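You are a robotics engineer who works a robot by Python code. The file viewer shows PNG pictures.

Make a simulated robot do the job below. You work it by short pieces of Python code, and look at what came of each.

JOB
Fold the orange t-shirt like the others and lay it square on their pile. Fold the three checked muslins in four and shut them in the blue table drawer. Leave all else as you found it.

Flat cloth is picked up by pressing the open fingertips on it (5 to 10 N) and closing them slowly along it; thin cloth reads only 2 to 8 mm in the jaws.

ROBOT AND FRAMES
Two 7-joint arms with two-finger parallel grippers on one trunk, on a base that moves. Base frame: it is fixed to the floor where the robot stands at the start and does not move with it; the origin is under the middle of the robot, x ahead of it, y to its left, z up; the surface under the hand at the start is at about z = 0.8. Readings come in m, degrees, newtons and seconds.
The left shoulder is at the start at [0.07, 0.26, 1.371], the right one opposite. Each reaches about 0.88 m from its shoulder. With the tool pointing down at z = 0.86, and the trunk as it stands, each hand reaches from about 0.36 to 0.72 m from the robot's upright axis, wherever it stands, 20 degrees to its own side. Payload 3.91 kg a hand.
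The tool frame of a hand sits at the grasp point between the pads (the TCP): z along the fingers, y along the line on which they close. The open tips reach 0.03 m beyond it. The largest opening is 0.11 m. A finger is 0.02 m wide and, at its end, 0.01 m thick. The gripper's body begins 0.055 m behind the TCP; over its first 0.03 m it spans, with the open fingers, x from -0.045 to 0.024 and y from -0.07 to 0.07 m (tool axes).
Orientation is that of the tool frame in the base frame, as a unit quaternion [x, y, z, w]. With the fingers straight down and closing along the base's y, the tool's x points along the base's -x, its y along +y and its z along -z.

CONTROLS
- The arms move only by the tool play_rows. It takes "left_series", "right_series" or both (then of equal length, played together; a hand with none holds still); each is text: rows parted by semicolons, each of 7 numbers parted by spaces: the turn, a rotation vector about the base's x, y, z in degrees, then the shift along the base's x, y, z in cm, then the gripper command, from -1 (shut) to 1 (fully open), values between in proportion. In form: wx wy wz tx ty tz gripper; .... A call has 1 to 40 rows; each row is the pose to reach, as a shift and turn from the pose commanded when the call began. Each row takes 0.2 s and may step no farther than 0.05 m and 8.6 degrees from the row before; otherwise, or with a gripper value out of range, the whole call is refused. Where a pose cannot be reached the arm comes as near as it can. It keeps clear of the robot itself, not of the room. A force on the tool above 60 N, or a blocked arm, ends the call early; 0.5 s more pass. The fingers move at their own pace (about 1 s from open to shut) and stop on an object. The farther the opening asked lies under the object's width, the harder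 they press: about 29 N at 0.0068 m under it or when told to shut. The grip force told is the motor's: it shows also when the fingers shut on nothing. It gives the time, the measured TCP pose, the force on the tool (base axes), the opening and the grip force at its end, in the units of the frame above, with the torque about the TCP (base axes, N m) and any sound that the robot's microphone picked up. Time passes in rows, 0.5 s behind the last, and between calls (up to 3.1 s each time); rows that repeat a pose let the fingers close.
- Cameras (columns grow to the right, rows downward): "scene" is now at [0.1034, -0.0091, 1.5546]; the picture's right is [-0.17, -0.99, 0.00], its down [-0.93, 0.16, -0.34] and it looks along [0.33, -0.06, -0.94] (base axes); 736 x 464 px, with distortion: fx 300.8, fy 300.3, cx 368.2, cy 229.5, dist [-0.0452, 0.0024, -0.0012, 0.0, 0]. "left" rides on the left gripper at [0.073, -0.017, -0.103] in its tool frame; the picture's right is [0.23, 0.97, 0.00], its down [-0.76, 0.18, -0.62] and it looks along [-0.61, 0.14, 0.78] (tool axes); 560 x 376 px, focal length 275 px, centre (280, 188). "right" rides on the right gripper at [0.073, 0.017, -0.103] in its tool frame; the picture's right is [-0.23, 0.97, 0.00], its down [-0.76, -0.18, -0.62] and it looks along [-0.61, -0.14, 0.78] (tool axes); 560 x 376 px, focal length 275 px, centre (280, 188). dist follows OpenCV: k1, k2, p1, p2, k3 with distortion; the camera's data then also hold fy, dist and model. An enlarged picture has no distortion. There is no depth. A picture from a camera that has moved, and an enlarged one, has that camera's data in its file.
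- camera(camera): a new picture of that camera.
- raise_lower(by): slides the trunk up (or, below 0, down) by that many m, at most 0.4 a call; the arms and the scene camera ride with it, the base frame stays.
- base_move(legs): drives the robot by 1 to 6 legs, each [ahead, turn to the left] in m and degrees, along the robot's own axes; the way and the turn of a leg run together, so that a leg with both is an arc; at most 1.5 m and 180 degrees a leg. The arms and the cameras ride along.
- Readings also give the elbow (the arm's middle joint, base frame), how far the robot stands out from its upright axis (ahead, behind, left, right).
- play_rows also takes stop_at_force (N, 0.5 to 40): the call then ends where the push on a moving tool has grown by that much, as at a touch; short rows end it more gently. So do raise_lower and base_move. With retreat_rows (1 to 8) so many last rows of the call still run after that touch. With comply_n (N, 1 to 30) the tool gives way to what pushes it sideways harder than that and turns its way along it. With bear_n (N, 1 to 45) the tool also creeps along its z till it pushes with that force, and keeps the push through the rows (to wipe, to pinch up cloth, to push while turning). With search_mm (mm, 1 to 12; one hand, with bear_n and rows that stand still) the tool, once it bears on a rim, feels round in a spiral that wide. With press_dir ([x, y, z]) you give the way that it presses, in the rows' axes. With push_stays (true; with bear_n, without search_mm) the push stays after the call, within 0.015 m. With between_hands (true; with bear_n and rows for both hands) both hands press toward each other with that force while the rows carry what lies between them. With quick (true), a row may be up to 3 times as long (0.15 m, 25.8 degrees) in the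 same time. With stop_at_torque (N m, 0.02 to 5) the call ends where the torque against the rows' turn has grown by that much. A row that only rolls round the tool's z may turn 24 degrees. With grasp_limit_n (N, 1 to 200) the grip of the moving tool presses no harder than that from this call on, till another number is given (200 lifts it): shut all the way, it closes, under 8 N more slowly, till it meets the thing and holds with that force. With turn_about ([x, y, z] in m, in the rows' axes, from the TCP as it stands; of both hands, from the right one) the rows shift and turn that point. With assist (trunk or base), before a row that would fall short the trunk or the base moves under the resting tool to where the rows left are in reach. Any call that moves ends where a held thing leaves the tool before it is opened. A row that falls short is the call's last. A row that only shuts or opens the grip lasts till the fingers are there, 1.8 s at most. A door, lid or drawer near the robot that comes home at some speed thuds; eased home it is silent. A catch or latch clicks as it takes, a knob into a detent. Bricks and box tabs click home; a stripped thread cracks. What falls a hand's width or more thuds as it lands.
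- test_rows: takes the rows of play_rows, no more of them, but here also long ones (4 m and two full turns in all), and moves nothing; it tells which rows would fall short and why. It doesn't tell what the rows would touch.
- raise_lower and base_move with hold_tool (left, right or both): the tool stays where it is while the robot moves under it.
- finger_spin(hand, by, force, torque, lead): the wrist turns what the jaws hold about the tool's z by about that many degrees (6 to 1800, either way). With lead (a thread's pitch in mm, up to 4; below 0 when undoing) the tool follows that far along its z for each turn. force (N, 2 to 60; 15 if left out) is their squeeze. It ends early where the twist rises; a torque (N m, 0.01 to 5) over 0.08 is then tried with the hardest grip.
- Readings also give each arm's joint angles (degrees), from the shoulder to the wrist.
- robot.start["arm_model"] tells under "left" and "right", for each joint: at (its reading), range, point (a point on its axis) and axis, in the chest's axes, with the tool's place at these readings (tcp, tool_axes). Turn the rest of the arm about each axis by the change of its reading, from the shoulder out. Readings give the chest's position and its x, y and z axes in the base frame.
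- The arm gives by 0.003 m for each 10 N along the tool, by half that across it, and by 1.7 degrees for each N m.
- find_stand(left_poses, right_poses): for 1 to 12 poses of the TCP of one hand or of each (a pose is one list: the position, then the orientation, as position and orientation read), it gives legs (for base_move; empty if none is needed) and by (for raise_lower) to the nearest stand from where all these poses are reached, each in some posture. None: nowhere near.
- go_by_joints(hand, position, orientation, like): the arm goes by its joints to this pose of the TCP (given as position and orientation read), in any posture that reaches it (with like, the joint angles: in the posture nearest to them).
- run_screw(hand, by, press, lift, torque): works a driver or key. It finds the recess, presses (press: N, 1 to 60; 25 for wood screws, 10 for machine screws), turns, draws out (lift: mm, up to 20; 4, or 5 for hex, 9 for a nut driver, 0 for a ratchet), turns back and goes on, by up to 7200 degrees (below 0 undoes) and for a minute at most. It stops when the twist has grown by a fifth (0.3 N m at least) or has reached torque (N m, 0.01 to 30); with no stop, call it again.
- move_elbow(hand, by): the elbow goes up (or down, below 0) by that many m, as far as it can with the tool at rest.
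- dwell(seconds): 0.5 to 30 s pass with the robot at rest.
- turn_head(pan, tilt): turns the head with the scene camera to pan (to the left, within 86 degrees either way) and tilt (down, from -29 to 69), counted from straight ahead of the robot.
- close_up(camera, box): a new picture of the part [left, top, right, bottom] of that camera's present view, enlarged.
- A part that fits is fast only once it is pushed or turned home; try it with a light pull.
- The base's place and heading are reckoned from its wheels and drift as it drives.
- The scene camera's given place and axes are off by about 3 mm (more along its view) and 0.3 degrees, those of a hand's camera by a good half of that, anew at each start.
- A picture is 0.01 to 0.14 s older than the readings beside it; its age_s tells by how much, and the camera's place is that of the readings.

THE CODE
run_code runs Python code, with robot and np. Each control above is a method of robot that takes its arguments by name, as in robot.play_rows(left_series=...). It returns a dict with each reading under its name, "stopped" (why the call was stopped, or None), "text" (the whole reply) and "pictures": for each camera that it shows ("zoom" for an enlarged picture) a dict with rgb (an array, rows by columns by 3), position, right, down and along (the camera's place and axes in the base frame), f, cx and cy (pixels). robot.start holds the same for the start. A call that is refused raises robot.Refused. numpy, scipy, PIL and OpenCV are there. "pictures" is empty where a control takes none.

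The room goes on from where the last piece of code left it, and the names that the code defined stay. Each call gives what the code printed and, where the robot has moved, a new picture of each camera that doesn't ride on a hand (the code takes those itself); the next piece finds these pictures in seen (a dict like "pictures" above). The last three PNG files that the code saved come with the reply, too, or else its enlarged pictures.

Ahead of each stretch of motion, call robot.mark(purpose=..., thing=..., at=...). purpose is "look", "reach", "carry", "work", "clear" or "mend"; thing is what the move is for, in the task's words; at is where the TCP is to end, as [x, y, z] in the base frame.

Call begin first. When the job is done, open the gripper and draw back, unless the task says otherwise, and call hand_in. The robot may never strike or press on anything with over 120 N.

Request:
begin()

```text
The code runs in /workdir/runs/start0.
time_s: 0.0
left_position: [0.3164, 0.0172, 0.8232]
left_orientation: [0.0, 1.0, 0.0, 0.0]
left_ft_force: [0.0, 0.0, 0.0]
left_wrist_torque: [0.0, 0.0, 0.0]
left_opening: 0.11
left_finger_force: 0.1
left_joint angles: [1.0, 0.0, -46.3, 98.7, 4.3, -99.4, 42.1]
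left_elbow: [0.098, 0.238, 0.993]
right_position: [0.3264, -0.208, 0.8407]
right_orientation: [0.001, 1.0, -0.001, -0.001]
right_ft_force: [0.0, 0.0, 0.0]
right_wrist_torque: [0.0, 0.0, 0.0]
right_opening: 0.11
right_finger_force: 0.0
right_joint angles: [-11.0, 4.7, -15.1, 114.2, 7.1, -102.5, 8.9]
right_elbow: [0.027, -0.283, 0.995]
trunk travel left (down, up): [-0.881, 0.059]
robot x, y, heading: [0.0013, 0.0004, -0.1]
stands out: [0.37, 0.28, 0.33, 0.34]
chest position: [0.0001, -0.0001, 1.3713]
chest axes: [[1.0, 0.0, -0.0001], [0.0, 1.0, 0.0001], [0.0001, -0.0001, 1.0]]
head pan, tilt: [-9.5, 70.2]
at 0 s; pictures: scene
```

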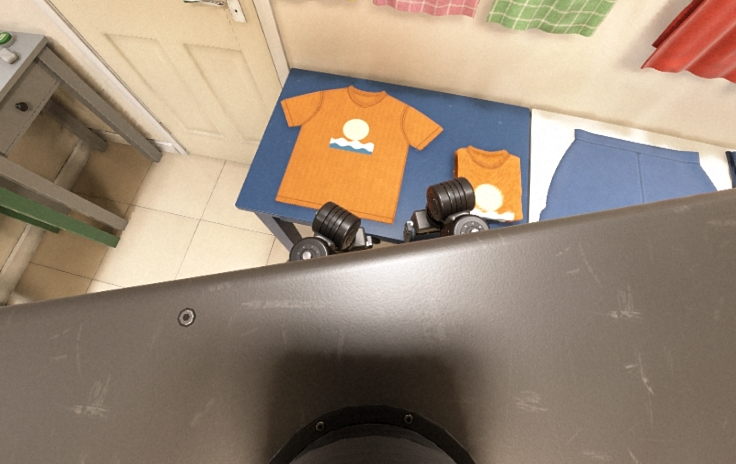

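```python
import json
def show(d, depth=0):
    for k,v in d.items():
        if isinstance(v,dict):
            print(' '*depth,k); show(v,depth+2)
        elif isinstance(v,np.ndarray) and v.size>20: print(' '*depth,k,v.shape)
        else: print(' '*depth,k,v)
show(robot.start)
r=robot.close_up(camera="scene",box=[220,50,560,264])
show(r)
```

```text
stopped None
 text time_s: 0.0
left_position: [0.3164, 0.0172, 0.8232]
left_orientation: [0.0, 1.0, 0.0, 0.0]
left_ft_force: [0.0, 0.0, 0.0]
left_wrist_torque: [0.0, 0.0, 0.0]
left_opening: 0.11
left_finger_force: 0.1
left_joint angles: [1.0, 0.0, -46.3, 98.7, 4.3, -99.4, 42.1]
left_elbow: [0.098, 0.238, 0.993]
right_position: [0.3264, -0.208, 0.8407]
right_orientation: [0.001, 1.0, -0.001, -0.001]
right_ft_force: [0.0, 0.0, 0.0]
right_wrist_torque: [0.0, 0.0, 0.0]
right_opening: 0.11
right_finger_force: 0.0
right_joint angles: [-11.0, 4.7, -15.1, 114.2, 7.1, -102.5, 8.9]
right_elbow: [0.027, -0.283, 0.995]
trunk travel left (down, up): [-0.881, 0.059]
robot x, y, heading: [0.0013, 0.0004, -0.1]
stands out: [0.37, 0.28, 0.33, 0.34]
chest position: [0.0001, -0.0001, 1.3713]
chest axes: [[1.0, 0.0, -0.0001], [0.0, 1.0, 0.0001], [0.0001, -0.0001, 1.0]]
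head pan, tilt: [-9.5, 70.2]
 time_s 0.0
 left_position [0.3164, 0.0172, 0.8232]
 left_orientation [0.0, 1.0, 0.0, 0.0]
 left_ft_force [0.0, 0.0, 0.0]
 left_wrist_torque [0.0, 0.0, 0.0]
 left_opening 0.11
 left_finger_force 0.1
 left_joint angles [1.0, 0.0, -46.3, 98.7, 4.3, -99.4, 42.1]
 left_elbow [0.098, 0.238, 0.993]
 right_position [0.3264, -0.208, 0.8407]
 right_orientation [0.001, 1.0, -0.001, -0.001]
 right_ft_force [0.0, 0.0, 0.0]
 right_wrist_torque [0.0, 0.0, 0.0]
 right_opening 0.11
 right_finger_force 0.0
 right_joint angles [-11.0, 4.7, -15.1, 114.2, 7.1, -102.5, 8.9]
 right_elbow [0.027, -0.283, 0.995]
 trunk travel left (down, up) [-0.881, 0.059]
 robot x, y, heading [0.0013, 0.0004, -0.1]
 stands out [0.37, 0.28, 0.33, 0.34]
 chest position [0.0001, -0.0001, 1.3713]
 chest axes [[1.0, 0.0, -0.0001], [0.0, 1.0, 0.0001], [0.0001, -0.0001, 1.0]]
 head pan, tilt [-9.5, 70.2]
 pictures
   scene
     position [ 0.1034 -0.0091  1.5546]
     right [-0.1656 -0.9862  0.    ]
     down [-0.9278  0.1558 -0.3389]
     along [ 0.3342 -0.0561 -0.9408]
     f 300.8
     cx 368.2
     cy 229.5
     fy 300.3
     dist [-0.0452  0.0024 -0.0012  0.      0.    ]
     model radial
     age_s 0.02
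     rgb (464, 736, 3)
   right
     position [ 0.2552 -0.1908  0.9433]
     right [ 0.2288  0.9734 -0.0012]
     down [ 0.762  -0.1784  0.6225]
     along [ 0.6058 -0.1433 -0.7826]
     f 275.2
     cx 280.0
     cy 188.0
     age_s 0.05
     rgb (376, 560, 3)
   left
     position [2.423e-01 2.000e-04 9.260e-01]
     right [-2.275e-01  9.738e-01 -3.000e-04]
     down [0.7612 0.178  0.6236]
     along [ 0.6073  0.1417 -0.7817]
     f 275.2
     cx 280.0
     cy 188.0
     age_s 0.038
     rgb (376, 560, 3)
 arm_model
   left
     at [0.97, 0.02, -46.32, 98.72, 4.28, -99.36, 42.08]
     range [[-66.0, 170.0], [-23.0, 147.0], [-147.0, 147.0], [2.0, 144.0], [-84.0, 84.0], [-115.0, 115.0], [-172.0, 172.0]]
     point [[0.0699, 0.1879, 0.0001], [0.0699, 0.2602, 0.0001], [0.0718, 0.2603, -0.1134], [0.0978, 0.2379, -0.3779], [0.2593, 0.0686, -0.3707], [0.3161, 0.0174, -0.358], [0.3161, 0.0173, -0.413]]
     axis [[0.0, -1.0, 0.0001], [0.9999, 0.0, 0.0171], [-0.0171, -0.0003, 0.9999], [-0.7231, -0.6906, -0.0126], [-0.1216, 0.1093, 0.9865], [-0.6704, -0.742, -0.0004], [-0.0009, 0.0003, 1.0]]
     slides [False, False, False, False, False, False, False]
     tcp [0.3163, 0.0173, -0.548]
     tool_axes [[-1.0, 0.0002, -0.0009], [0.0002, 1.0, -0.0003], [0.0009, -0.0003, -1.0]]
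   right
     at [-11.02, 4.68, -15.08, 114.19, 7.13, -102.49, 8.86]
     range [[-66.0, 170.0], [-23.0, 147.0], [-147.0, 147.0], [2.0, 144.0], [-84.0, 84.0], [-115.0, 115.0], [-172.0, 172.0]]
     point [[0.0699, -0.1877, 0.0001], [0.0699, -0.2601, 0.0001], [0.0483, -0.2693, -0.111], [0.0271, -0.2829, -0.3765], [0.2516, -0.2193, -0.3572], [0.3264, -0.2077, -0.3405], [0.3264, -0.2078, -0.3955]]
     axis [[0.0, -1.0, 0.0001], [-0.9816, 0.0, 0.191], [-0.1904, -0.0816, -0.9783], [0.2705, -0.9623, 0.0276], [0.213, 0.0318, -0.9765], [0.1519, -0.9884, 0.0009], [-0.0008, -0.001, -1.0]]
     slides [False, False, False, False, False, False, False]
     tcp [0.3263, -0.2079, -0.5305]
     tool_axes [[-1.0, 0.0022, 0.0008], [0.0022, 1.0, -0.001], [-0.0008, -0.001, -1.0]]
 stopped None
 text 2.08 times; it has an f, cx and cy of its own
 2.08 times; it has an f, cx and cy of its own 
 pictures
   zoom
     position [ 0.1034 -0.0091  1.5546]
     right [-0.1656 -0.9862  0.    ]
     down [-0.9278  0.1558 -0.3389]
     along [ 0.3342 -0.0561 -0.9408]
     f 626.8
     cx 319.7
     cy 387.0
     age_s 0.02
     rgb (461, 736, 3)
at 0 s; pictures: 002_zoom.png
```

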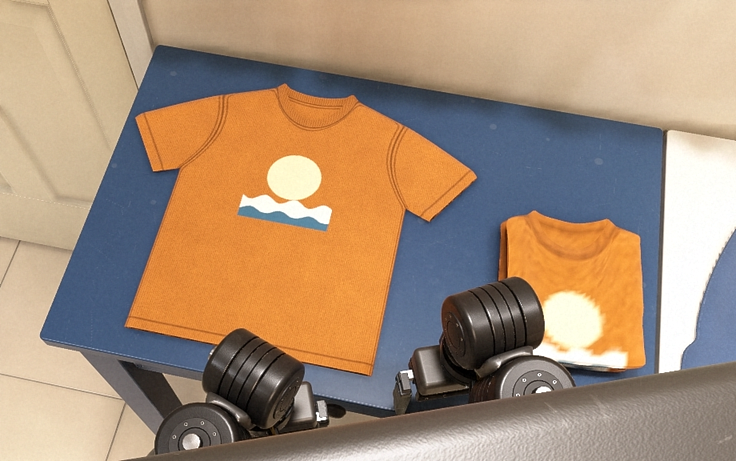

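```python
from PIL import Image
import cv2
def save(p,name,scale=1):
    im=Image.fromarray(np.asarray(p['rgb']).astype(np.uint8))
    if scale!=1: im=im.resize((int(im.width*scale),int(im.height*scale)),Image.LANCZOS)
    im.save(name)
L0=robot.camera(camera="left")['pictures']['left']; R0=robot.camera(camera="right")['pictures']['right']
S0=robot.camera(camera="scene")['pictures']['scene']
save(L0,'L0.png',1.5); save(R0,'R0.png',1.5); save(S0,'S0.png',2)
```

```text
at 0 s; pictures: L0.png, R0.png, S0.png
```

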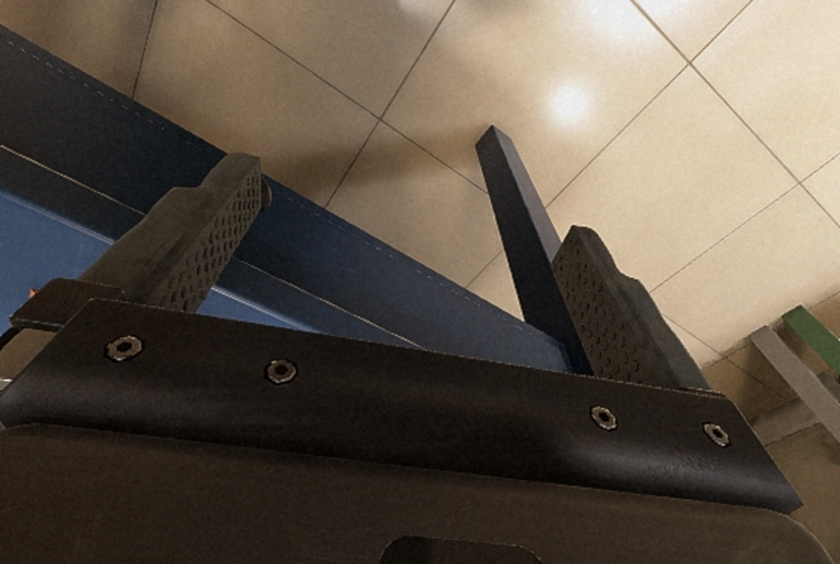

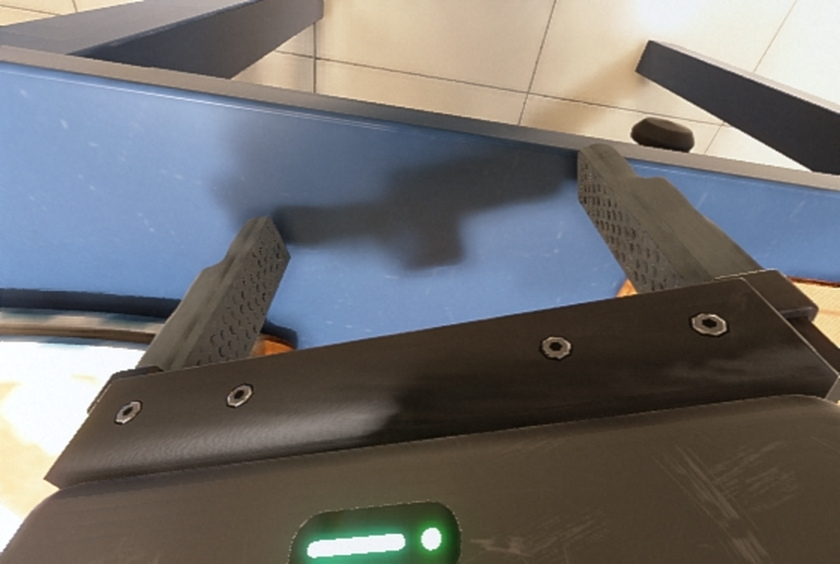

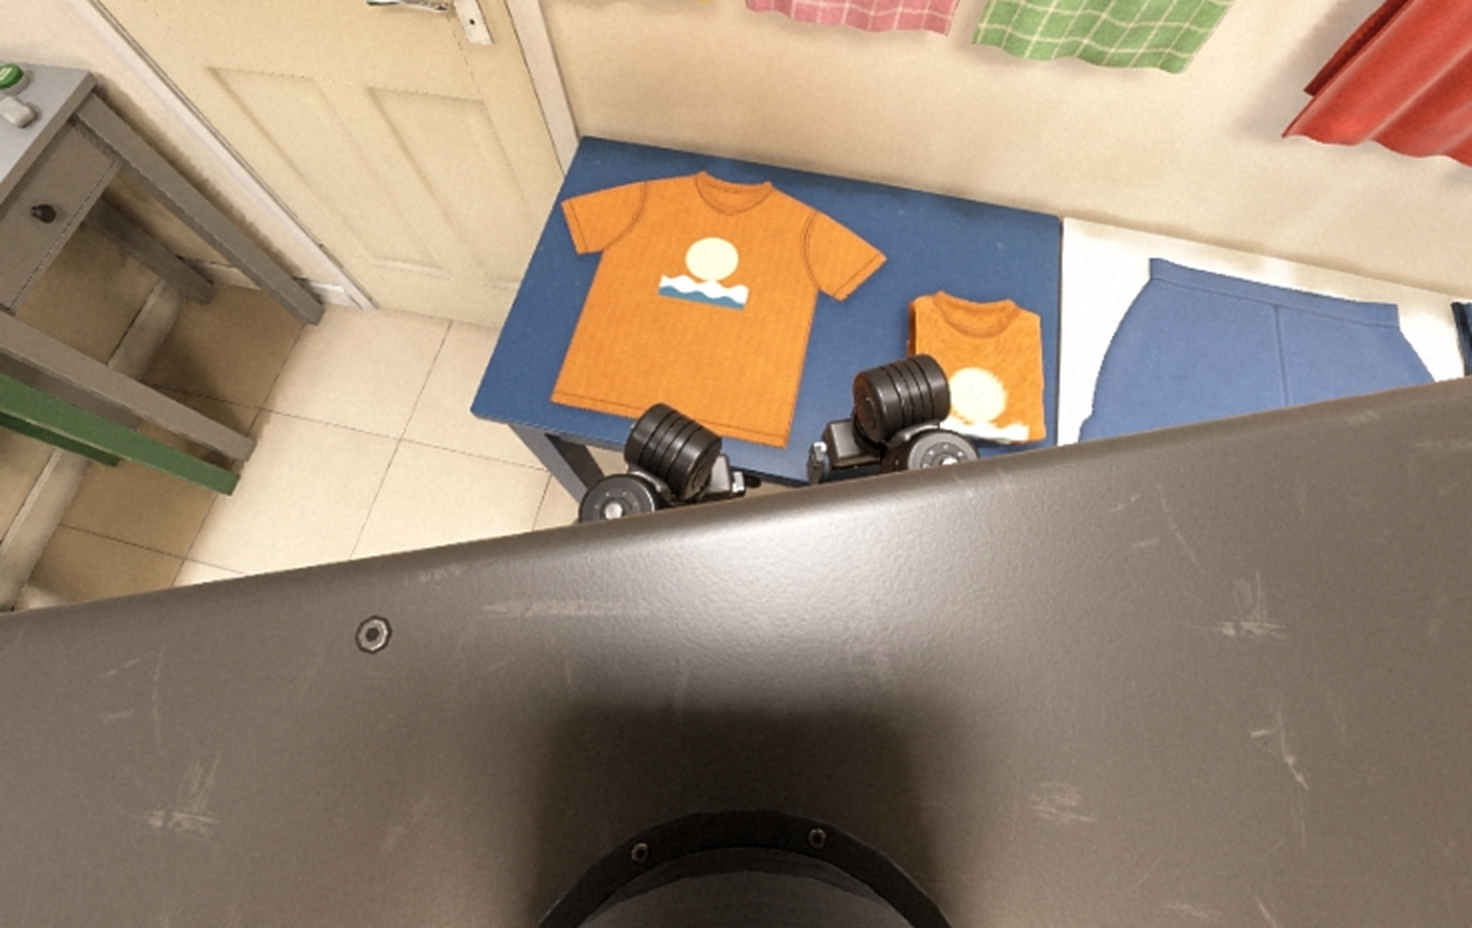

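```python
robot.mark(purpose="look",thing="the checked muslins",at=[0.3164,0.0172,0.8232])
r=robot.turn_head(pan=-15,tilt=30)
print(r['text'])
S1=r['pictures']['scene'] if 'scene' in r['pictures'] else robot.camera(camera='scene')['pictures']['scene']
save(S1,'S1.png',2)
```

```text
time_s: 1.5
left_position: [0.3164, 0.0172, 0.8232]
left_orientation: [0.0, 1.0, 0.0, 0.0]
left_ft_force: [0.0, 0.0, 0.0]
left_wrist_torque: [0.0, 0.0, 0.0]
left_opening: 0.11
left_finger_force: 0.1
left_joint angles: [1.0, 0.0, -46.3, 98.7, 4.3, -99.4, 42.1]
left_elbow: [0.098, 0.238, 0.993]
right_position: [0.3264, -0.208, 0.8407]
right_orientation: [0.001, 1.0, -0.001, -0.001]
right_ft_force: [0.0, 0.0, 0.0]
right_wrist_torque: [0.0, 0.0, 0.0]
right_opening: 0.11
right_finger_force: 0.0
right_joint angles: [-11.0, 4.7, -15.1, 114.2, 7.1, -102.5, 8.9]
right_elbow: [0.027, -0.283, 0.995]
trunk travel left (down, up): [-0.881, 0.059]
robot x, y, heading: [0.0013, 0.0004, -0.1]
stands out: [0.37, 0.28, 0.33, 0.34]
chest position: [0.0001, -0.0001, 1.3713]
chest axes: [[1.0, 0.0, -0.0001], [0.0, 1.0, 0.0001], [0.0001, -0.0001, 1.0]]
head pan, tilt: [-15.0, 30.1]
at 1 s; pictures: scene, S1.png
```

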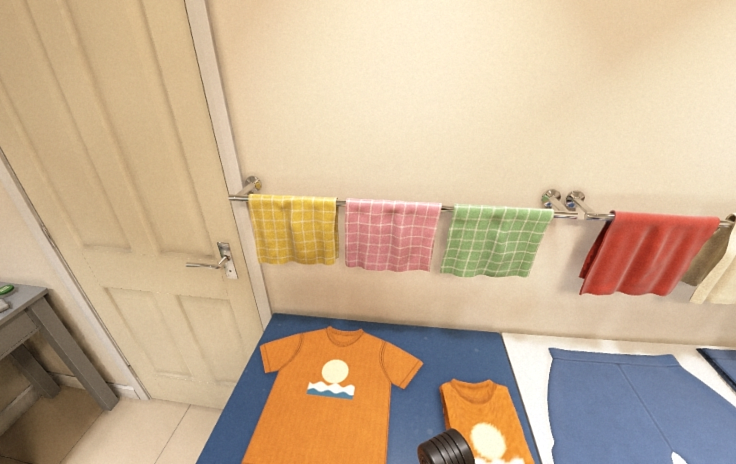

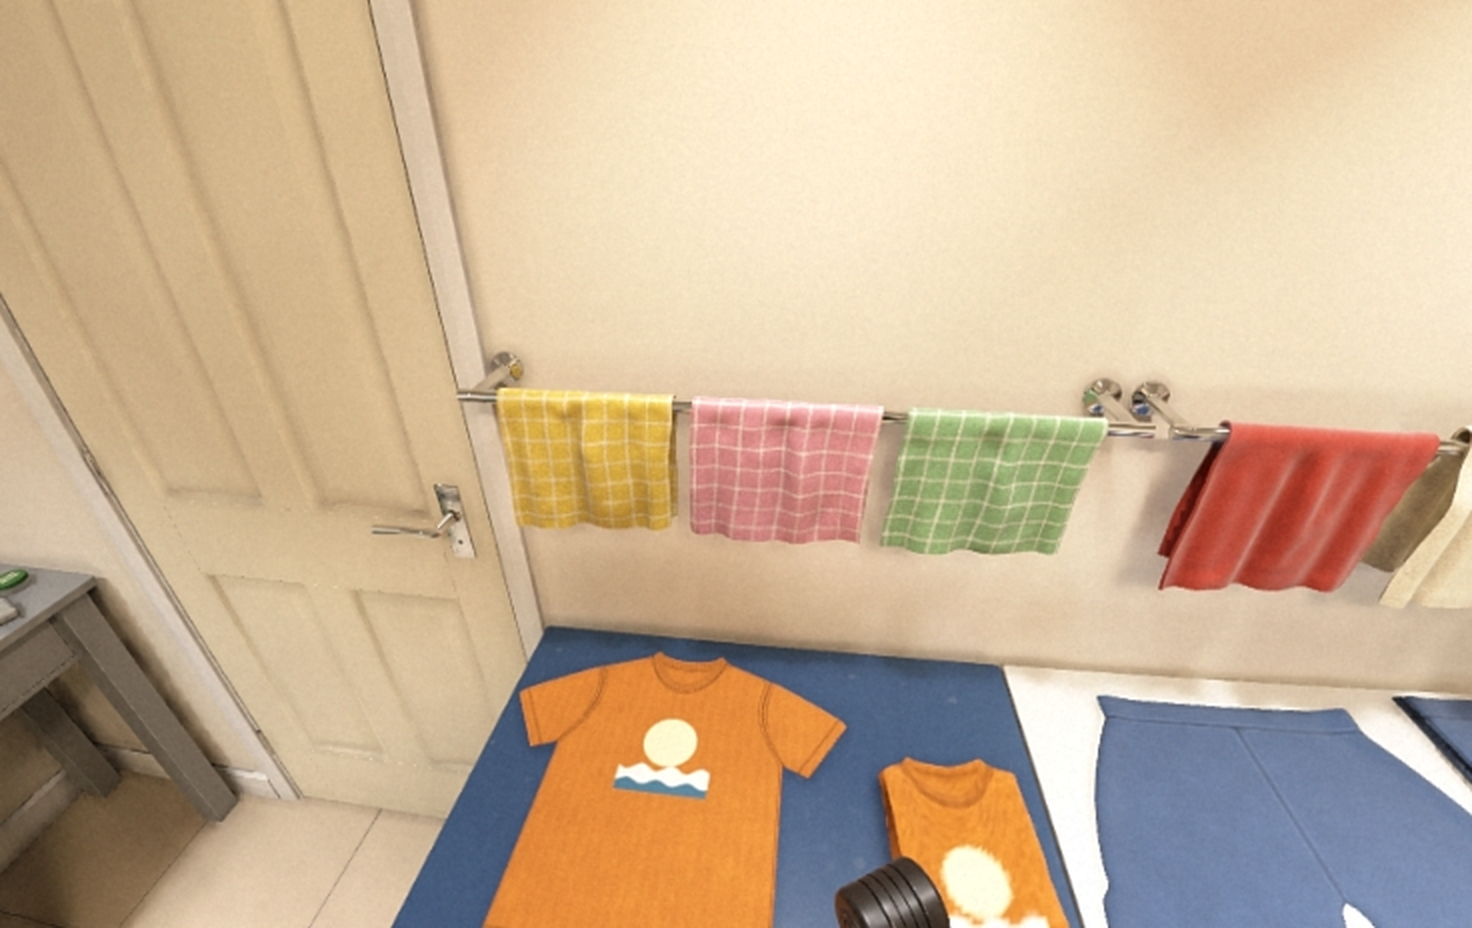

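```python
Z1=robot.close_up(camera="scene",box=[220,160,420,290])['pictures']['zoom']
Z2=robot.close_up(camera="scene",box=[400,170,600,300])['pictures']['zoom']
Z3=robot.close_up(camera="scene",box=[410,364,570,464])['pictures']['zoom']
show({k:v for k,v in S1.items()})
```

```text
position [ 0.1375 -0.0235  1.6073]
 right [-0.258  -0.9661  0.    ]
 down [-0.4839  0.1293 -0.8655]
 along [ 0.8362 -0.2233 -0.5009]
 f 300.8
 cx 368.2
 cy 229.5
 fy 300.3
 dist [-0.0452  0.0024 -0.0012  0.      0.    ]
 model radial
 age_s 0.025
 rgb (464, 736, 3)
at 1 s; pictures: 009_zoom.png, 010_zoom.png, 011_zoom.png
```

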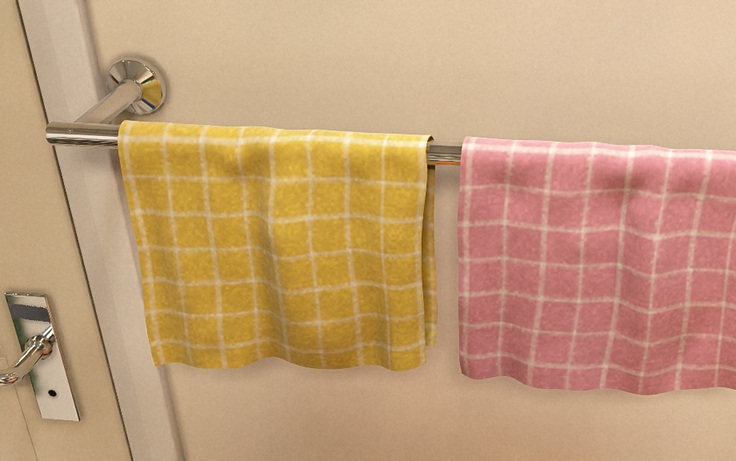

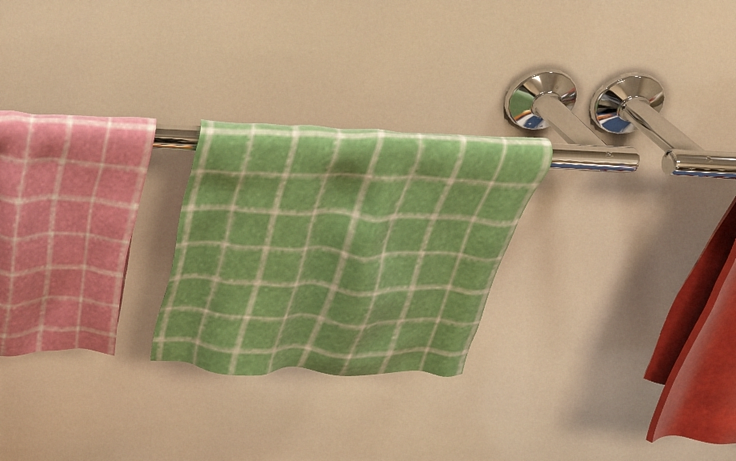

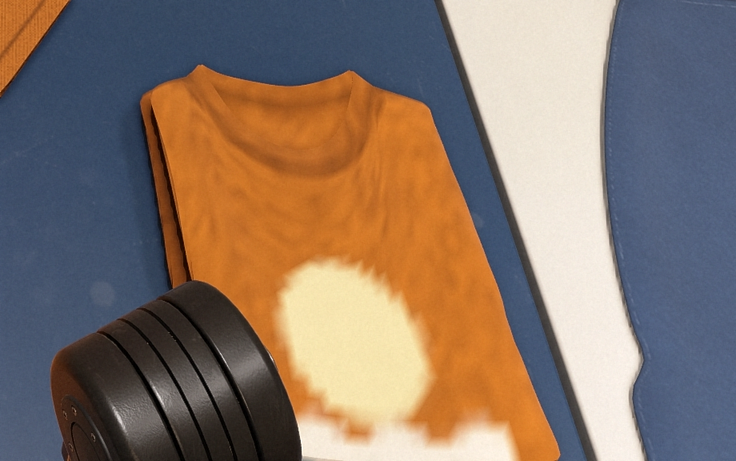

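```python
from scipy.spatial.transform import Rotation as Rot
def ray(p,u,v):
    f=p['f']; fy=p.get('fy',f)
    if 'dist' in p and p['dist'] is not None:
        K=np.array([[f,0,p['cx']],[0,fy,p['cy']],[0,0,1.]])
        x,y=cv2.undistortPoints(np.array([[[u,v]]],float),K,np.array(p['dist'],float))[0,0]
    else: x=(u-p['cx'])/f; y=(v-p['cy'])/fy
    d=np.array(p['along'])+x*np.array(p['right'])+y*np.array(p['down'])
    return np.array(p['position'],float), d/np.linalg.norm(d)
def hit(p,u,v,z):
    o,d=ray(p,u,v); return o+d*(z-o[2])/d[2]
def hitpl(p,u,v,n,c):
    o,d=ray(p,u,v); n=np.array(n,float); return o+d*(c-o@n)/(d@n)
def proj(p,X):
    X=np.asarray(X,float)-np.array(p['position'])
    zz=X@np.array(p['along']); x=X@np.array(p['right'])/zz; y=X@np.array(p['down'])/zz
    if 'dist' in p and p['dist'] is not None:
        k1,k2,p1,p2,k3=p['dist']; r2=x*x+y*y; g=1+k1*r2+k2*r2*r2+k3*r2**3
        x,y=x*g+2*p1*x*y+p2*(r2+2*x*x), y*g+p1*(r2+2*y*y)+2*p2*x*y
    u=p['cx']+p['f']*x; v=p['cy']+p.get('fy',p['f'])*y
    u=np.where(zz>0,u,-1e4)
    return np.stack([u,v],-1)
def tri(*obs):
    A=np.zeros((3,3)); b=np.zeros(3); rs=[]
    for p,u,v in obs:
        o,d=ray(p,u,v); M=np.eye(3)-np.outer(d,d); A+=M; b+=M@o; rs.append((o,M))
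    X=np.linalg.solve(A,b); return X,[float(np.linalg.norm(M@(X-o))) for o,M in rs]
def ortho(p,z,xr,yr,res=0.001,name=None,grid=0.05,pts=None,F=None):
    # picture: up = +x, left = +y
    xs=np.arange(xr[1],xr[0],-res); ys=np.arange(yr[1],yr[0],-res)
    XX,YY=np.meshgrid(xs,ys,indexing='ij')
    P=np.stack([XX,YY,np.full_like(XX,z)],-1)
    if F is not None: P=F(P)
    uv=proj(p,P).astype(np.float32)
    im=cv2.remap(np.ascontiguousarray(p['rgb']).astype(np.uint8),uv[...,0],uv[...,1],cv2.INTER_CUBIC)
    raw=im.copy()
    if grid:
        ov=im.copy()
        for gx in np.arange(np.ceil(xr[0]/grid)*grid,xr[1],grid):
            r_=int(round((xr[1]-gx)/res)); cv2.line(ov,(0,r_),(im.shape[1],r_),(255,255,255),1)
        for gy in np.arange(np.ceil(yr[0]/grid)*grid,yr[1],grid):
            c_=int(round((yr[1]-gy)/res)); cv2.line(ov,(c_,0),(c_,im.shape[0]),(255,255,255),1)
        im=cv2.addWeighted(ov,0.3,im,0.7,0)
        for gx in np.arange(np.ceil(xr[0]/grid)*grid,xr[1],grid):
            r_=int(round((xr[1]-gx)/res)); cv2.putText(im,'%.2f'%gx,(2,r_-2),cv2.FONT_HERSHEY_SIMPLEX,0.38,(0,255,0),1)
        for gy in np.arange(np.ceil(yr[0]/grid)*grid,yr[1],grid):
            c_=int(round((yr[1]-gy)/res)); cv2.putText(im,'%.2f'%gy,(c_-16,11),cv2.FONT_HERSHEY_SIMPLEX,0.38,(0,255,0),1)
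    if pts is not None:
        for q in pts: cv2.circle(im,(int(round((yr[1]-q[1])/res)),int(round((xr[1]-q[0])/res))),3,(255,0,255),-1)
    if name: Image.fromarray(im).save(name)
    return raw
ortho(S0,0.8,(0.2,1.0),(-0.7,0.45),name='o0.png');
ortho(S1,0.8,(0.2,1.0),(-0.7,0.45),name='o1.png');
```

```text
at 1 s; pictures: o0.png, o1.png
```

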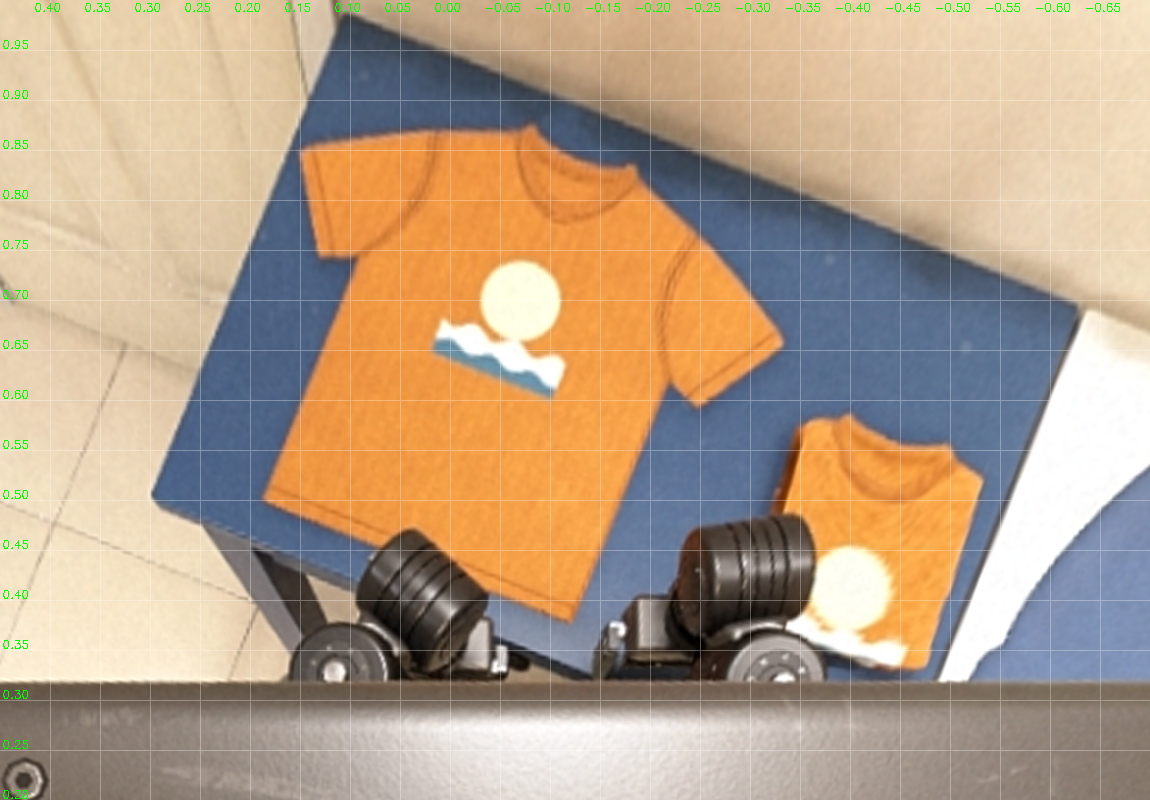

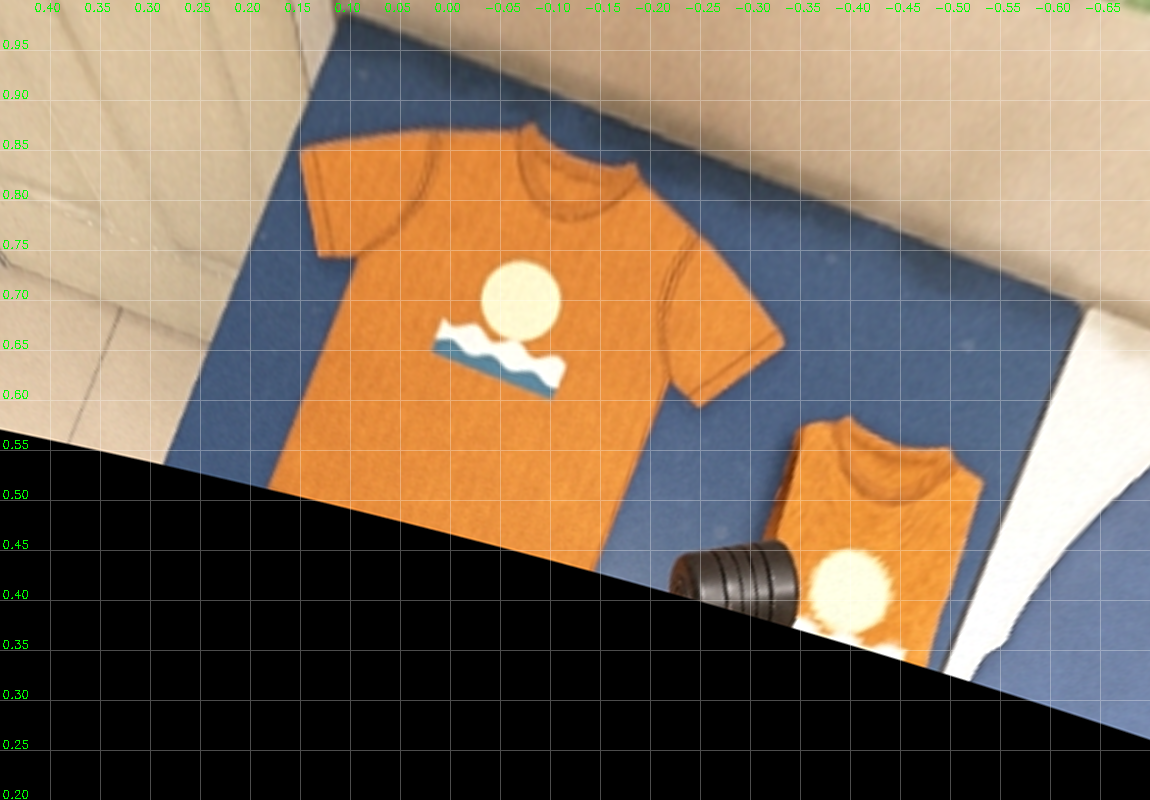

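```python
import time
TH=np.radians(-21.7)
EU=np.array([np.cos(TH),np.sin(TH),0]); EV=np.array([-np.sin(TH),np.cos(TH),0]); EZ=np.array([0,0,1.])
MT=np.stack([EU,EV,EZ],1)
def T2B(P): return np.asarray(P,float)@MT.T
def B2T(P): return np.asarray(P,float)@MT
Z0=r_zoom=None
Zs=robot.close_up(camera="scene",box=[220,290,460,464])['pictures']['zoom']
ortho(S0,0.8,(0.28,0.95),(-0.42,0.52),res=0.0008,name='o0.png',F=T2B);
np.set_printoptions(precision=4,suppress=True)
for uw in (0.88,0.89,0.90):
    print(uw)
    for nm,p,u,v in [('flangeL',Z1,137,87),('flangeR',Z2,540,100)]:
        print(nm,B2T(hitpl(p,u,v,EU,uw)))
# triangulate green hem corners
print(B2T(tri((S0,974/2,44/2),(S1,880/2,545/2))[0]),tri((S0,974/2,44/2),(S1,880/2,545/2))[1])
print(B2T(tri((S0,1183/2,73/2),(S1,1057/2,553/2))[0]))
for ur in (0.78,0.80,0.82):
    print('ur',ur)
    for nm,p,u,v in [('railL',Z1,50,133),('railR',Z2,638,161),('Ytl',Z1,120,123),('Ytr',Z1,432,136),('Ybl',Z1,155,366),('Ybr',Z1,424,366),('Ptl',Z1,464,138),('Pbl',Z1,461,373),('Ptr',Z2,155,119),('Pbr',Z2,114,354),('Gtl',Z2,202,121),('Gtr',Z2,550,140),('Gbl',Z2,151,360),('Gbr',Z2,462,375)]:
        print(nm,B2T(hitpl(p,u,v,EU,ur)))
```

```text
0.88
flangeL [0.88   0.4393 1.2981]
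flangeR [ 0.88   -0.352   1.2986]
0.89
flangeL [0.89   0.4448 1.294 ]
flangeR [ 0.89   -0.3571  1.2944]
0.9
flangeL [0.9    0.4504 1.2898]
flangeR [ 0.9    -0.3623  1.2903]
[ 0.825  -0.0943  1.0796] [0.0012438414096277914, 0.0012438414096279079]
[ 0.8024 -0.3213  1.1032]
ur 0.78
railL [0.78   0.4569 1.3015]
railR [ 0.78   -0.3721  1.301 ]
Ytl [0.78   0.4023 1.312 ]
Ytr [0.78   0.1788 1.3137]
Ybl [0.78   0.4173 1.0991]
Ybr [0.78   0.1953 1.1185]
Ptl [0.78   0.1567 1.3134]
Pbl [0.78   0.1663 1.1143]
Ptr [ 0.78   -0.0645  1.3139]
Pbr [ 0.78   -0.0574  1.1156]
Gtl [ 0.78   -0.0952  1.3141]
Gtr [ 0.78   -0.3149  1.3128]
Gbl [ 0.78   -0.0856  1.1124]
Gbr [ 0.78   -0.3108  1.1194]
ur 0.8
railL [0.8    0.4702 1.292 ]
railR [ 0.8    -0.3845  1.2915]
Ytl [0.8    0.4139 1.3028]
Ytr [0.8    0.1834 1.3046]
Ybl [0.8    0.4294 1.0833]
Ybr [0.8    0.2004 1.1033]
Ptl [0.8    0.1606 1.3043]
Pbl [0.8    0.1705 1.0989]
Ptr [ 0.8    -0.0674  1.3048]
Pbr [ 0.8    -0.0601  1.1003]
Gtl [ 0.8    -0.0991  1.305 ]
Gtr [ 0.8    -0.3256  1.3036]
Gbl [ 0.8    -0.0892  1.097 ]
Gbr [ 0.8    -0.3213  1.1042]
ur 0.82
railL [0.82   0.4835 1.2825]
railR [ 0.82  -0.397  1.282]
Ytl [0.82   0.4255 1.2936]
Ytr [0.82   0.1881 1.2955]
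Ybl [0.82   0.4415 1.0675]
Ybr [0.82   0.2056 1.0881]
Ptl [0.82   0.1646 1.2952]
Pbl [0.82   0.1748 1.0836]
Ptr [ 0.82   -0.0703  1.2957]
Pbr [ 0.82   -0.0628  1.085 ]
Gtl [ 0.82   -0.1029  1.2959]
Gtr [ 0.82   -0.3363  1.2944]
Gbl [ 0.82   -0.0928  1.0817]
Gbr [ 0.82   -0.3319  1.089 ]
at 1 s; pictures: o0.png
```

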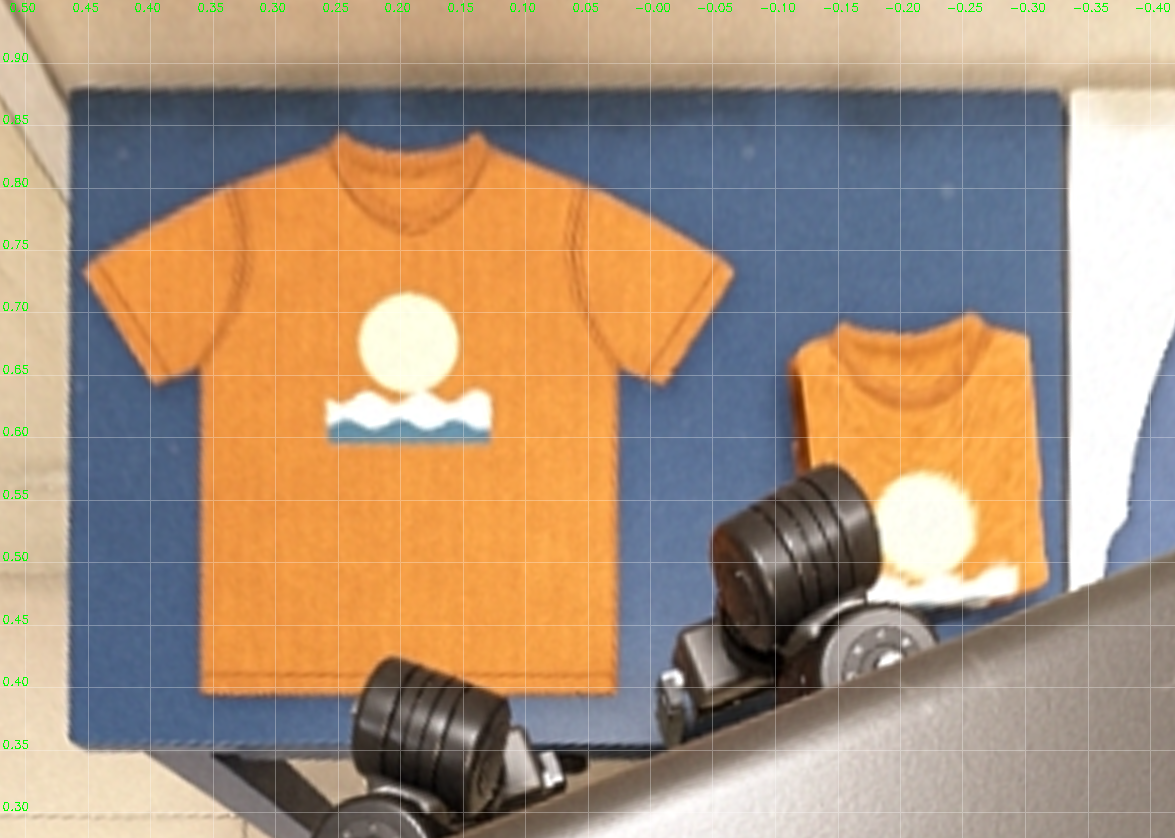

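```python
Z4=robot.close_up(camera="scene",box=[305,315,395,372])['pictures']['zoom']
Z5=robot.close_up(camera="right",box=[0,150,240,310])['pictures']['zoom']
Z6=robot.close_up(camera="right",box=[380,60,560,220])['pictures']['zoom']
```

```text
at 1 s; pictures: 013_zoom.png, 014_zoom.png, 015_zoom.png
```

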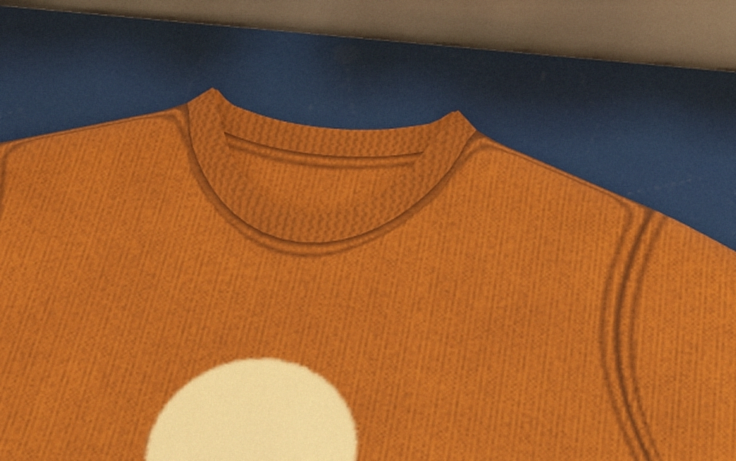

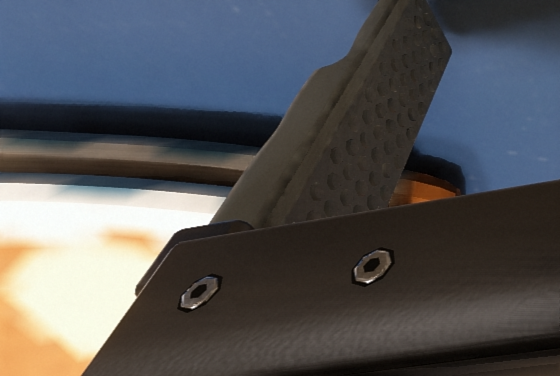

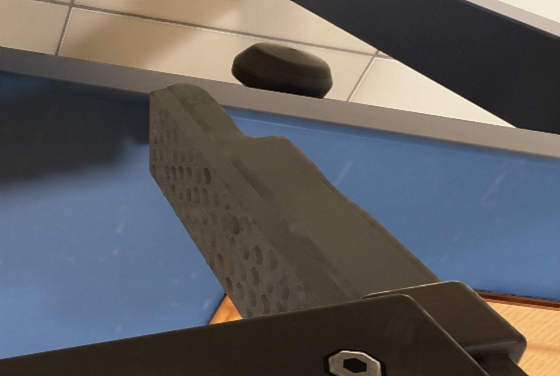

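```python
for z in (0.79,0.795,0.80,0.805):
    print(z,'R hem',B2T(hit(Z6,480,293,z)),B2T(hit(Z6,555,302,z)),'side',B2T(hit(Z6,212,322,z)),B2T(hit(Z6,225,295,z)),' edge',B2T(hit(Z6,50,82,z)),B2T(hit(Z6,500,146,z)))
    print('   S hem',B2T(hit(S0,785/2,447/2,z)),B2T(hit(S0,552/2,401/2,z)),'edge',B2T(hit(S0,472/2,411/2,z)))
# knob
print('knob',tri((Z6,282,68),(L0,262/1.5,195/1.5)),B2T(tri((Z6,282,68),(L0,255/1.5,190/1.5))[0]))
AM=robot.start['arm_model']
def fk(side,q,all_=False):
    m=AM[side]; R=np.eye(3); t=np.zeros(3); pts=[]
    for i in range(7):
        p=np.array(m['point'][i]); a=np.array(m['axis'][i]); a=a/np.linalg.norm(a)
        pts.append(R@p+t)
        Ri=Rot.from_rotvec(a*np.radians(q[i]-m['at'][i])).as_matrix()
        t=R@(p-Ri@p)+t; R=R@Ri
    tcp=R@np.array(m['tcp'])+t; Rt=R@np.array(m['tool_axes']).T
    return (tcp,Rt,np.array(pts)) if all_ else (tcp,Rt)
for s in ('left','right'):
    tcp,Rt,pts=fk(s,np.zeros(7),True); print(s,tcp,'\n',Rt,'\n',pts)
ortho(R0,0.8,(0.28,0.6),(-0.42,0.22),res=0.0008,name='oR.png',F=T2B);
```

```text
0.79 R hem [0.3997 0.1057 0.79  ] [0.3994 0.1306 0.79  ] side [0.4223 0.0314 0.79  ] [0.4117 0.0306 0.79  ]  edge [ 0.3571 -0.04    0.79  ] [0.356  0.0778 0.79  ]
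   S hem [0.3996 0.0268 0.79  ] [0.3988 0.3596 0.79  ] edge [0.3603 0.4657 0.79  ]
0.795 R hem [0.3967 0.0996 0.795 ] [0.3964 0.1236 0.795 ] side [0.4186 0.0277 0.795 ] [0.4083 0.0269 0.795 ]  edge [ 0.3555 -0.0414  0.795 ] [0.3545 0.0725 0.795 ]
   S hem [0.3976 0.0269 0.795 ] [0.3968 0.3574 0.795 ] edge [0.3586 0.4629 0.795 ]
0.8 R hem [0.3937 0.0934 0.8   ] [0.3934 0.1166 0.8   ] side [0.4149 0.0239 0.8   ] [0.4049 0.0232 0.8   ]  edge [ 0.3539 -0.0428  0.8   ] [0.3529 0.0673 0.8   ]
   S hem [0.3957 0.0269 0.8   ] [0.3949 0.3553 0.8   ] edge [0.3569 0.46   0.8   ]
0.805 R hem [0.3907 0.0873 0.805 ] [0.3904 0.1097 0.805 ] side [0.4111 0.0202 0.805 ] [0.4015 0.0195 0.805 ]  edge [ 0.3522 -0.0442  0.805 ] [0.3513 0.0621 0.805 ]
   S hem [0.3937 0.0269 0.805 ] [0.3929 0.3531 0.805 ] edge [0.3552 0.4572 0.805 ]
knob (array([ 0.3738, -0.0679,  0.6946]), [0.00331286375995947, 0.0033128637599594]) [0.3702 0.0714 0.699 ]
left [ 0.0702  0.2602 -0.8779] 
 [[-1.     -0.0001  0.0001]
 [-0.0001  1.     -0.0001]
 [-0.0001 -0.0001 -1.    ]] 
 [[ 0.0699  0.1879  0.0001]
 [ 0.0699  0.2602  0.0001]
 [ 0.0699  0.2603 -0.1134]
 [ 0.101   0.2603 -0.3783]
 [ 0.07    0.2602 -0.6103]
 [ 0.07    0.2603 -0.6879]
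 [ 0.0701  0.2602 -0.7429]]
right [ 0.07   -0.26   -0.8779] 
 [[-1.     -0.0001  0.0001]
 [-0.0001  1.      0.0001]
 [-0.0001  0.0001 -1.    ]] 
 [[ 0.0699 -0.1877  0.0001]
 [ 0.0699 -0.2601  0.0001]
 [ 0.0699 -0.26   -0.1135]
 [ 0.1009 -0.2601 -0.3783]
 [ 0.07   -0.2601 -0.6104]
 [ 0.07   -0.26   -0.6879]
 [ 0.07   -0.2601 -0.7429]]
at 1 s; pictures: oR.png
```

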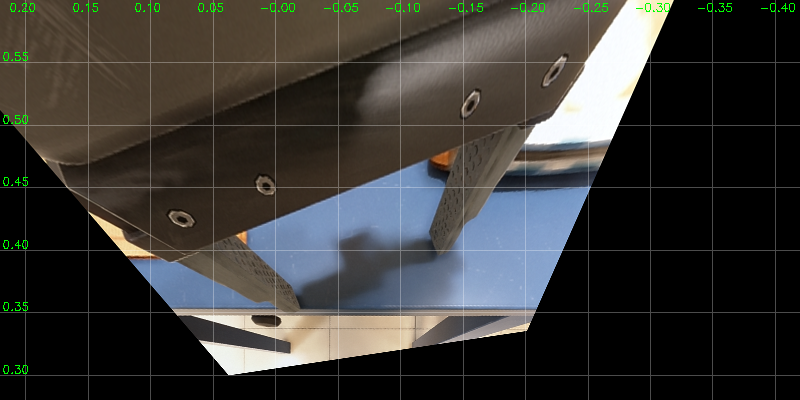

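```python
from scipy.optimize import least_squares
ZT=0.795
D0=np.array([[-1,0,0],[0,1,0],[0,0,-1.]])
def ori(yaw=0,fwd=0,roll=0):
    """table frame. yaw about z first (hand spun), then fingers tipped to +u by fwd, then to +v by roll"""
    return Rot.from_euler('x',roll,degrees=True).as_matrix()@Rot.from_euler('y',-fwd,degrees=True).as_matrix()@Rot.from_euler('z',yaw,degrees=True).as_matrix()@D0
print(ori(0,40,0)[:,2],ori(0,0,30)[:,2])
def ik(side,p,Rm,q0=None,w=0.002):
    rg=np.array(AM[side]['range'],float); mid=rg.mean(1); half=(rg[:,1]-rg[:,0])/2
    if q0 is None: q0=np.array([30,20,-20,70,0,-70,0.])
    def f(q):
        t,R=fk(side,q)
        return np.concatenate([(t-p),0.2*Rot.from_matrix(R@Rm.T).as_rotvec(),w*((q-mid)/half)**3, [0.0002*(q[1]-20)/60]])
    s=least_squares(f,np.clip(q0,rg[:,0]+1,rg[:,1]-1),bounds=(rg[:,0],rg[:,1]),x_scale=50,max_nfev=60)
    e=np.linalg.norm(s.fun[:6]); marg=np.min(np.minimum(s.x-rg[:,0],rg[:,1]-s.x))
    return s.x,e,marg
def inchest(stand,P,Rm):
    u0,v0,ph,zc=stand; Rz=Rot.from_euler('z',ph,degrees=True).as_matrix()
    return Rz.T@(np.array(P)-[u0,v0,zc]),Rz.T@Rm
def check(stand,poses):
    for nm,side,P,Rm in poses:
        p,R=inchest(stand,P,Rm); q,e,m=ik(side,p,R)
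        el=fk(side,q,True)[2][3]
        Rz=Rot.from_euler('z',stand[2],degrees=True).as_matrix()
        print('%-10s %-5s err %.4f marg %5.1f'%(nm,side,e,m),np.round(q).astype(int),'elbow',np.round(Rz@el+[stand[0],stand[1],stand[3]],2))
poses=[('f1 far','right',(0.785,0.28,0.815),ori(0,40,0)),('f1 far up','right',(0.785,0.11,0.99),ori(0,40,0)),('f1 far end','right',(0.785,0.31,0.825),ori(0,40,-20)),
('f1 near','left',(0.41,0.28,0.825),ori(0,0,0)),('f1 near up','left',(0.41,0.11,1.0),ori(0,0,0)),('f1 near end','left',(0.41,0.31,0.83),ori(0,0,-25)),
('f2 far','right',(0.785,0.125,0.815),ori(0,40,0)),('f2 far up','right',(0.785,0.29,0.99),ori(0,40,0)),('f2 far end','right',(0.785,0.11,0.825),ori(0,40,20)),
('f2 near','left',(0.41,0.125,0.825),ori(0,0,0)),('f2 near up','left',(0.41,0.29,1.0),ori(0,0,0)),('f2 near end','left',(0.41,0.11,0.83),ori(0,0,25)),
('h L','left',(0.62,0.27,0.825),ori(-90,0,-15)),('h R','right',(0.62,0.12,0.825),ori(90,0,15)),
('p L up','left',(0.68,-0.13,1.07),ori(-90,20,-15)),('p R up','right',(0.68,-0.28,1.07),ori(90,20,15)),
('p L','left',(0.47,-0.13,0.86),ori(-90,30,-15)),('p R','right',(0.47,-0.28,0.86),ori(90,30,15))]
for st in [(0.11,0.044,21.7,1.30),(0.12,0.05,21.7,1.25)]:
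    print(st); check(st,poses)
```

```text
[ 0.6428  0.     -0.766 ] [ 0.     0.5   -0.866]
(0.11, 0.044, 21.7, 1.3)
f1 far     right err 0.0001 marg   8.3 [ 53 -15 -64  22  -2 -54  83] elbow [0.5  0.05 1.1 ]
f1 far up  right err 0.0000 marg  19.1 [ 39  15 -43  96  12 -96  48] elbow [ 0.53 -0.15  1.03]
f1 far end right err 0.0399 marg   0.2 [ 56 -23 -67  10   0 -59  71] elbow [0.47 0.1  1.12]
f1 near    left  err 0.0000 marg   1.4 [   6    7  -40  112   22 -114   -2] elbow [0.13 0.36 0.93]
f1 near up left  err 0.0863 marg   0.0 [   6   -8  -53  126    0 -115   31] elbow [0.16 0.26 0.93]
f1 near end left  err 0.0168 marg   0.0 [   0  -22   10  110    0 -115  -31] elbow [0.15 0.2  0.95]
f2 far     right err 0.0000 marg  37.0 [ 37  14 -57  71   1 -70  73] elbow [ 0.52 -0.15  1.01]
f2 far up  right err 0.0000 marg  17.2 [ 57  -6 -50  58 -24 -85  89] elbow [0.55 0.01 1.11]
f2 far end right err 0.0000 marg  40.5 [ 27  18 -41  80  -3 -56  76] elbow [ 0.48 -0.19  0.98]
f2 near    left  err 0.0000 marg   2.8 [  10   -3  -60  104   19 -112   21] elbow [0.17 0.3  0.93]
f2 near up left  err 0.0738 marg   0.0 [  64   24 -119  144   84 -115   21] elbow [0.32 0.55 1.13]
f2 near end left  err 0.0353 marg   0.0 [  18   -6  -74   93    0 -115   49] elbow [0.22 0.3  0.95]
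h L        left  err 0.0000 marg   5.8 [ 36 -17   9  53 -58 -96 -50] elbow [0.34 0.3  1.02]
h R        right err 0.0000 marg  13.0 [  15   -9  -15   93   37 -102  -88] elbow [ 0.36 -0.07  0.95]
p L up     left  err 0.0834 marg   0.0 [ 83 -23 -87  68 -53 -19  60] elbow [0.45 0.27 1.26]
p R up     right err 0.0755 marg   0.0 [   1   51   -9  138   84 -115 -109] elbow [ 0.41 -0.43  1.06]
p L        left  err 0.0000 marg   1.0 [ 25 -22 -90  79   0 -78 -12] elbow [0.27 0.21 0.99]
p R        right err 0.0000 marg  10.6 [-49  23  38 133 -56 -36  -6] elbow [ 0.11 -0.41  1.06]
(0.12, 0.05, 21.7, 1.25)
f1 far     right err 0.0000 marg  17.8 [ 52  -5 -63  47 -11 -70  89] elbow [0.54 0.   1.03]
f1 far up  right err 0.0000 marg  11.1 [  41   14  -40  102   10 -104   46] elbow [ 0.55 -0.14  0.99]
f1 far end right err 0.0155 marg   0.0 [ 59 -23 -65  14  -1 -68  70] elbow [0.49 0.11 1.09]
f1 near    left  err 0.0230 marg   0.0 [  -1    1  -28  122    0 -115    7] elbow [0.11 0.32 0.87]
f1 near up left  err 0.1022 marg   0.0 [  71   -5 -126  144   84 -115   50] elbow [0.43 0.39 1.11]
f1 near end left  err 0.0433 marg   0.0 [  -5  -22    6  120    0 -115  -28] elbow [0.14 0.19 0.9 ]
f2 far     right err 0.0000 marg  35.7 [ 35  15 -52  82   6 -79  64] elbow [ 0.52 -0.15  0.96]
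f2 far up  right err 0.0000 marg  17.2 [ 55  -6 -48  68  -3 -94  67] elbow [0.56 0.01 1.05]
f2 far end right err 0.0000 marg  41.9 [ 26  19 -36  91 -10 -65  78] elbow [ 0.49 -0.2   0.93]
f2 near    left  err 0.0191 marg   0.0 [   4   -6  -52  112    0 -115   31] elbow [0.16 0.28 0.88]
f2 near up left  err 0.0981 marg   0.0 [  66   22 -119  144   84 -115   22] elbow [0.35 0.55 1.09]
f2 near end left  err 0.0675 marg   0.0 [  18   -3  -74  103    0 -115   49] elbow [0.22 0.32 0.89]
h L        left  err 0.0000 marg   5.4 [  29  -18  -15   74   24 -109 -113] elbow [0.32 0.28 0.95]
h R        right err 0.0000 marg   3.3 [  16   -4  -20  102   36 -112  -80] elbow [ 0.39 -0.08  0.9 ]
p L up     left  err 0.0852 marg   0.0 [ 93 -23 -89  72 -52 -12  70] elbow [0.47 0.28 1.27]
p R up     right err 0.0899 marg   0.0 [   1   61  -13  144   84 -115  -99] elbow [ 0.43 -0.46  1.06]
p L        left  err 0.0032 marg   0.0 [ 25 -23 -88  87  -1 -86 -14] elbow [0.28 0.21 0.94]
p R        right err 0.0000 marg   1.9 [-13  91 -86 142  54 -35 -13] elbow [ 0.42 -0.52  1.22]
at 1 s; pictures: none, as the robot has not moved
```

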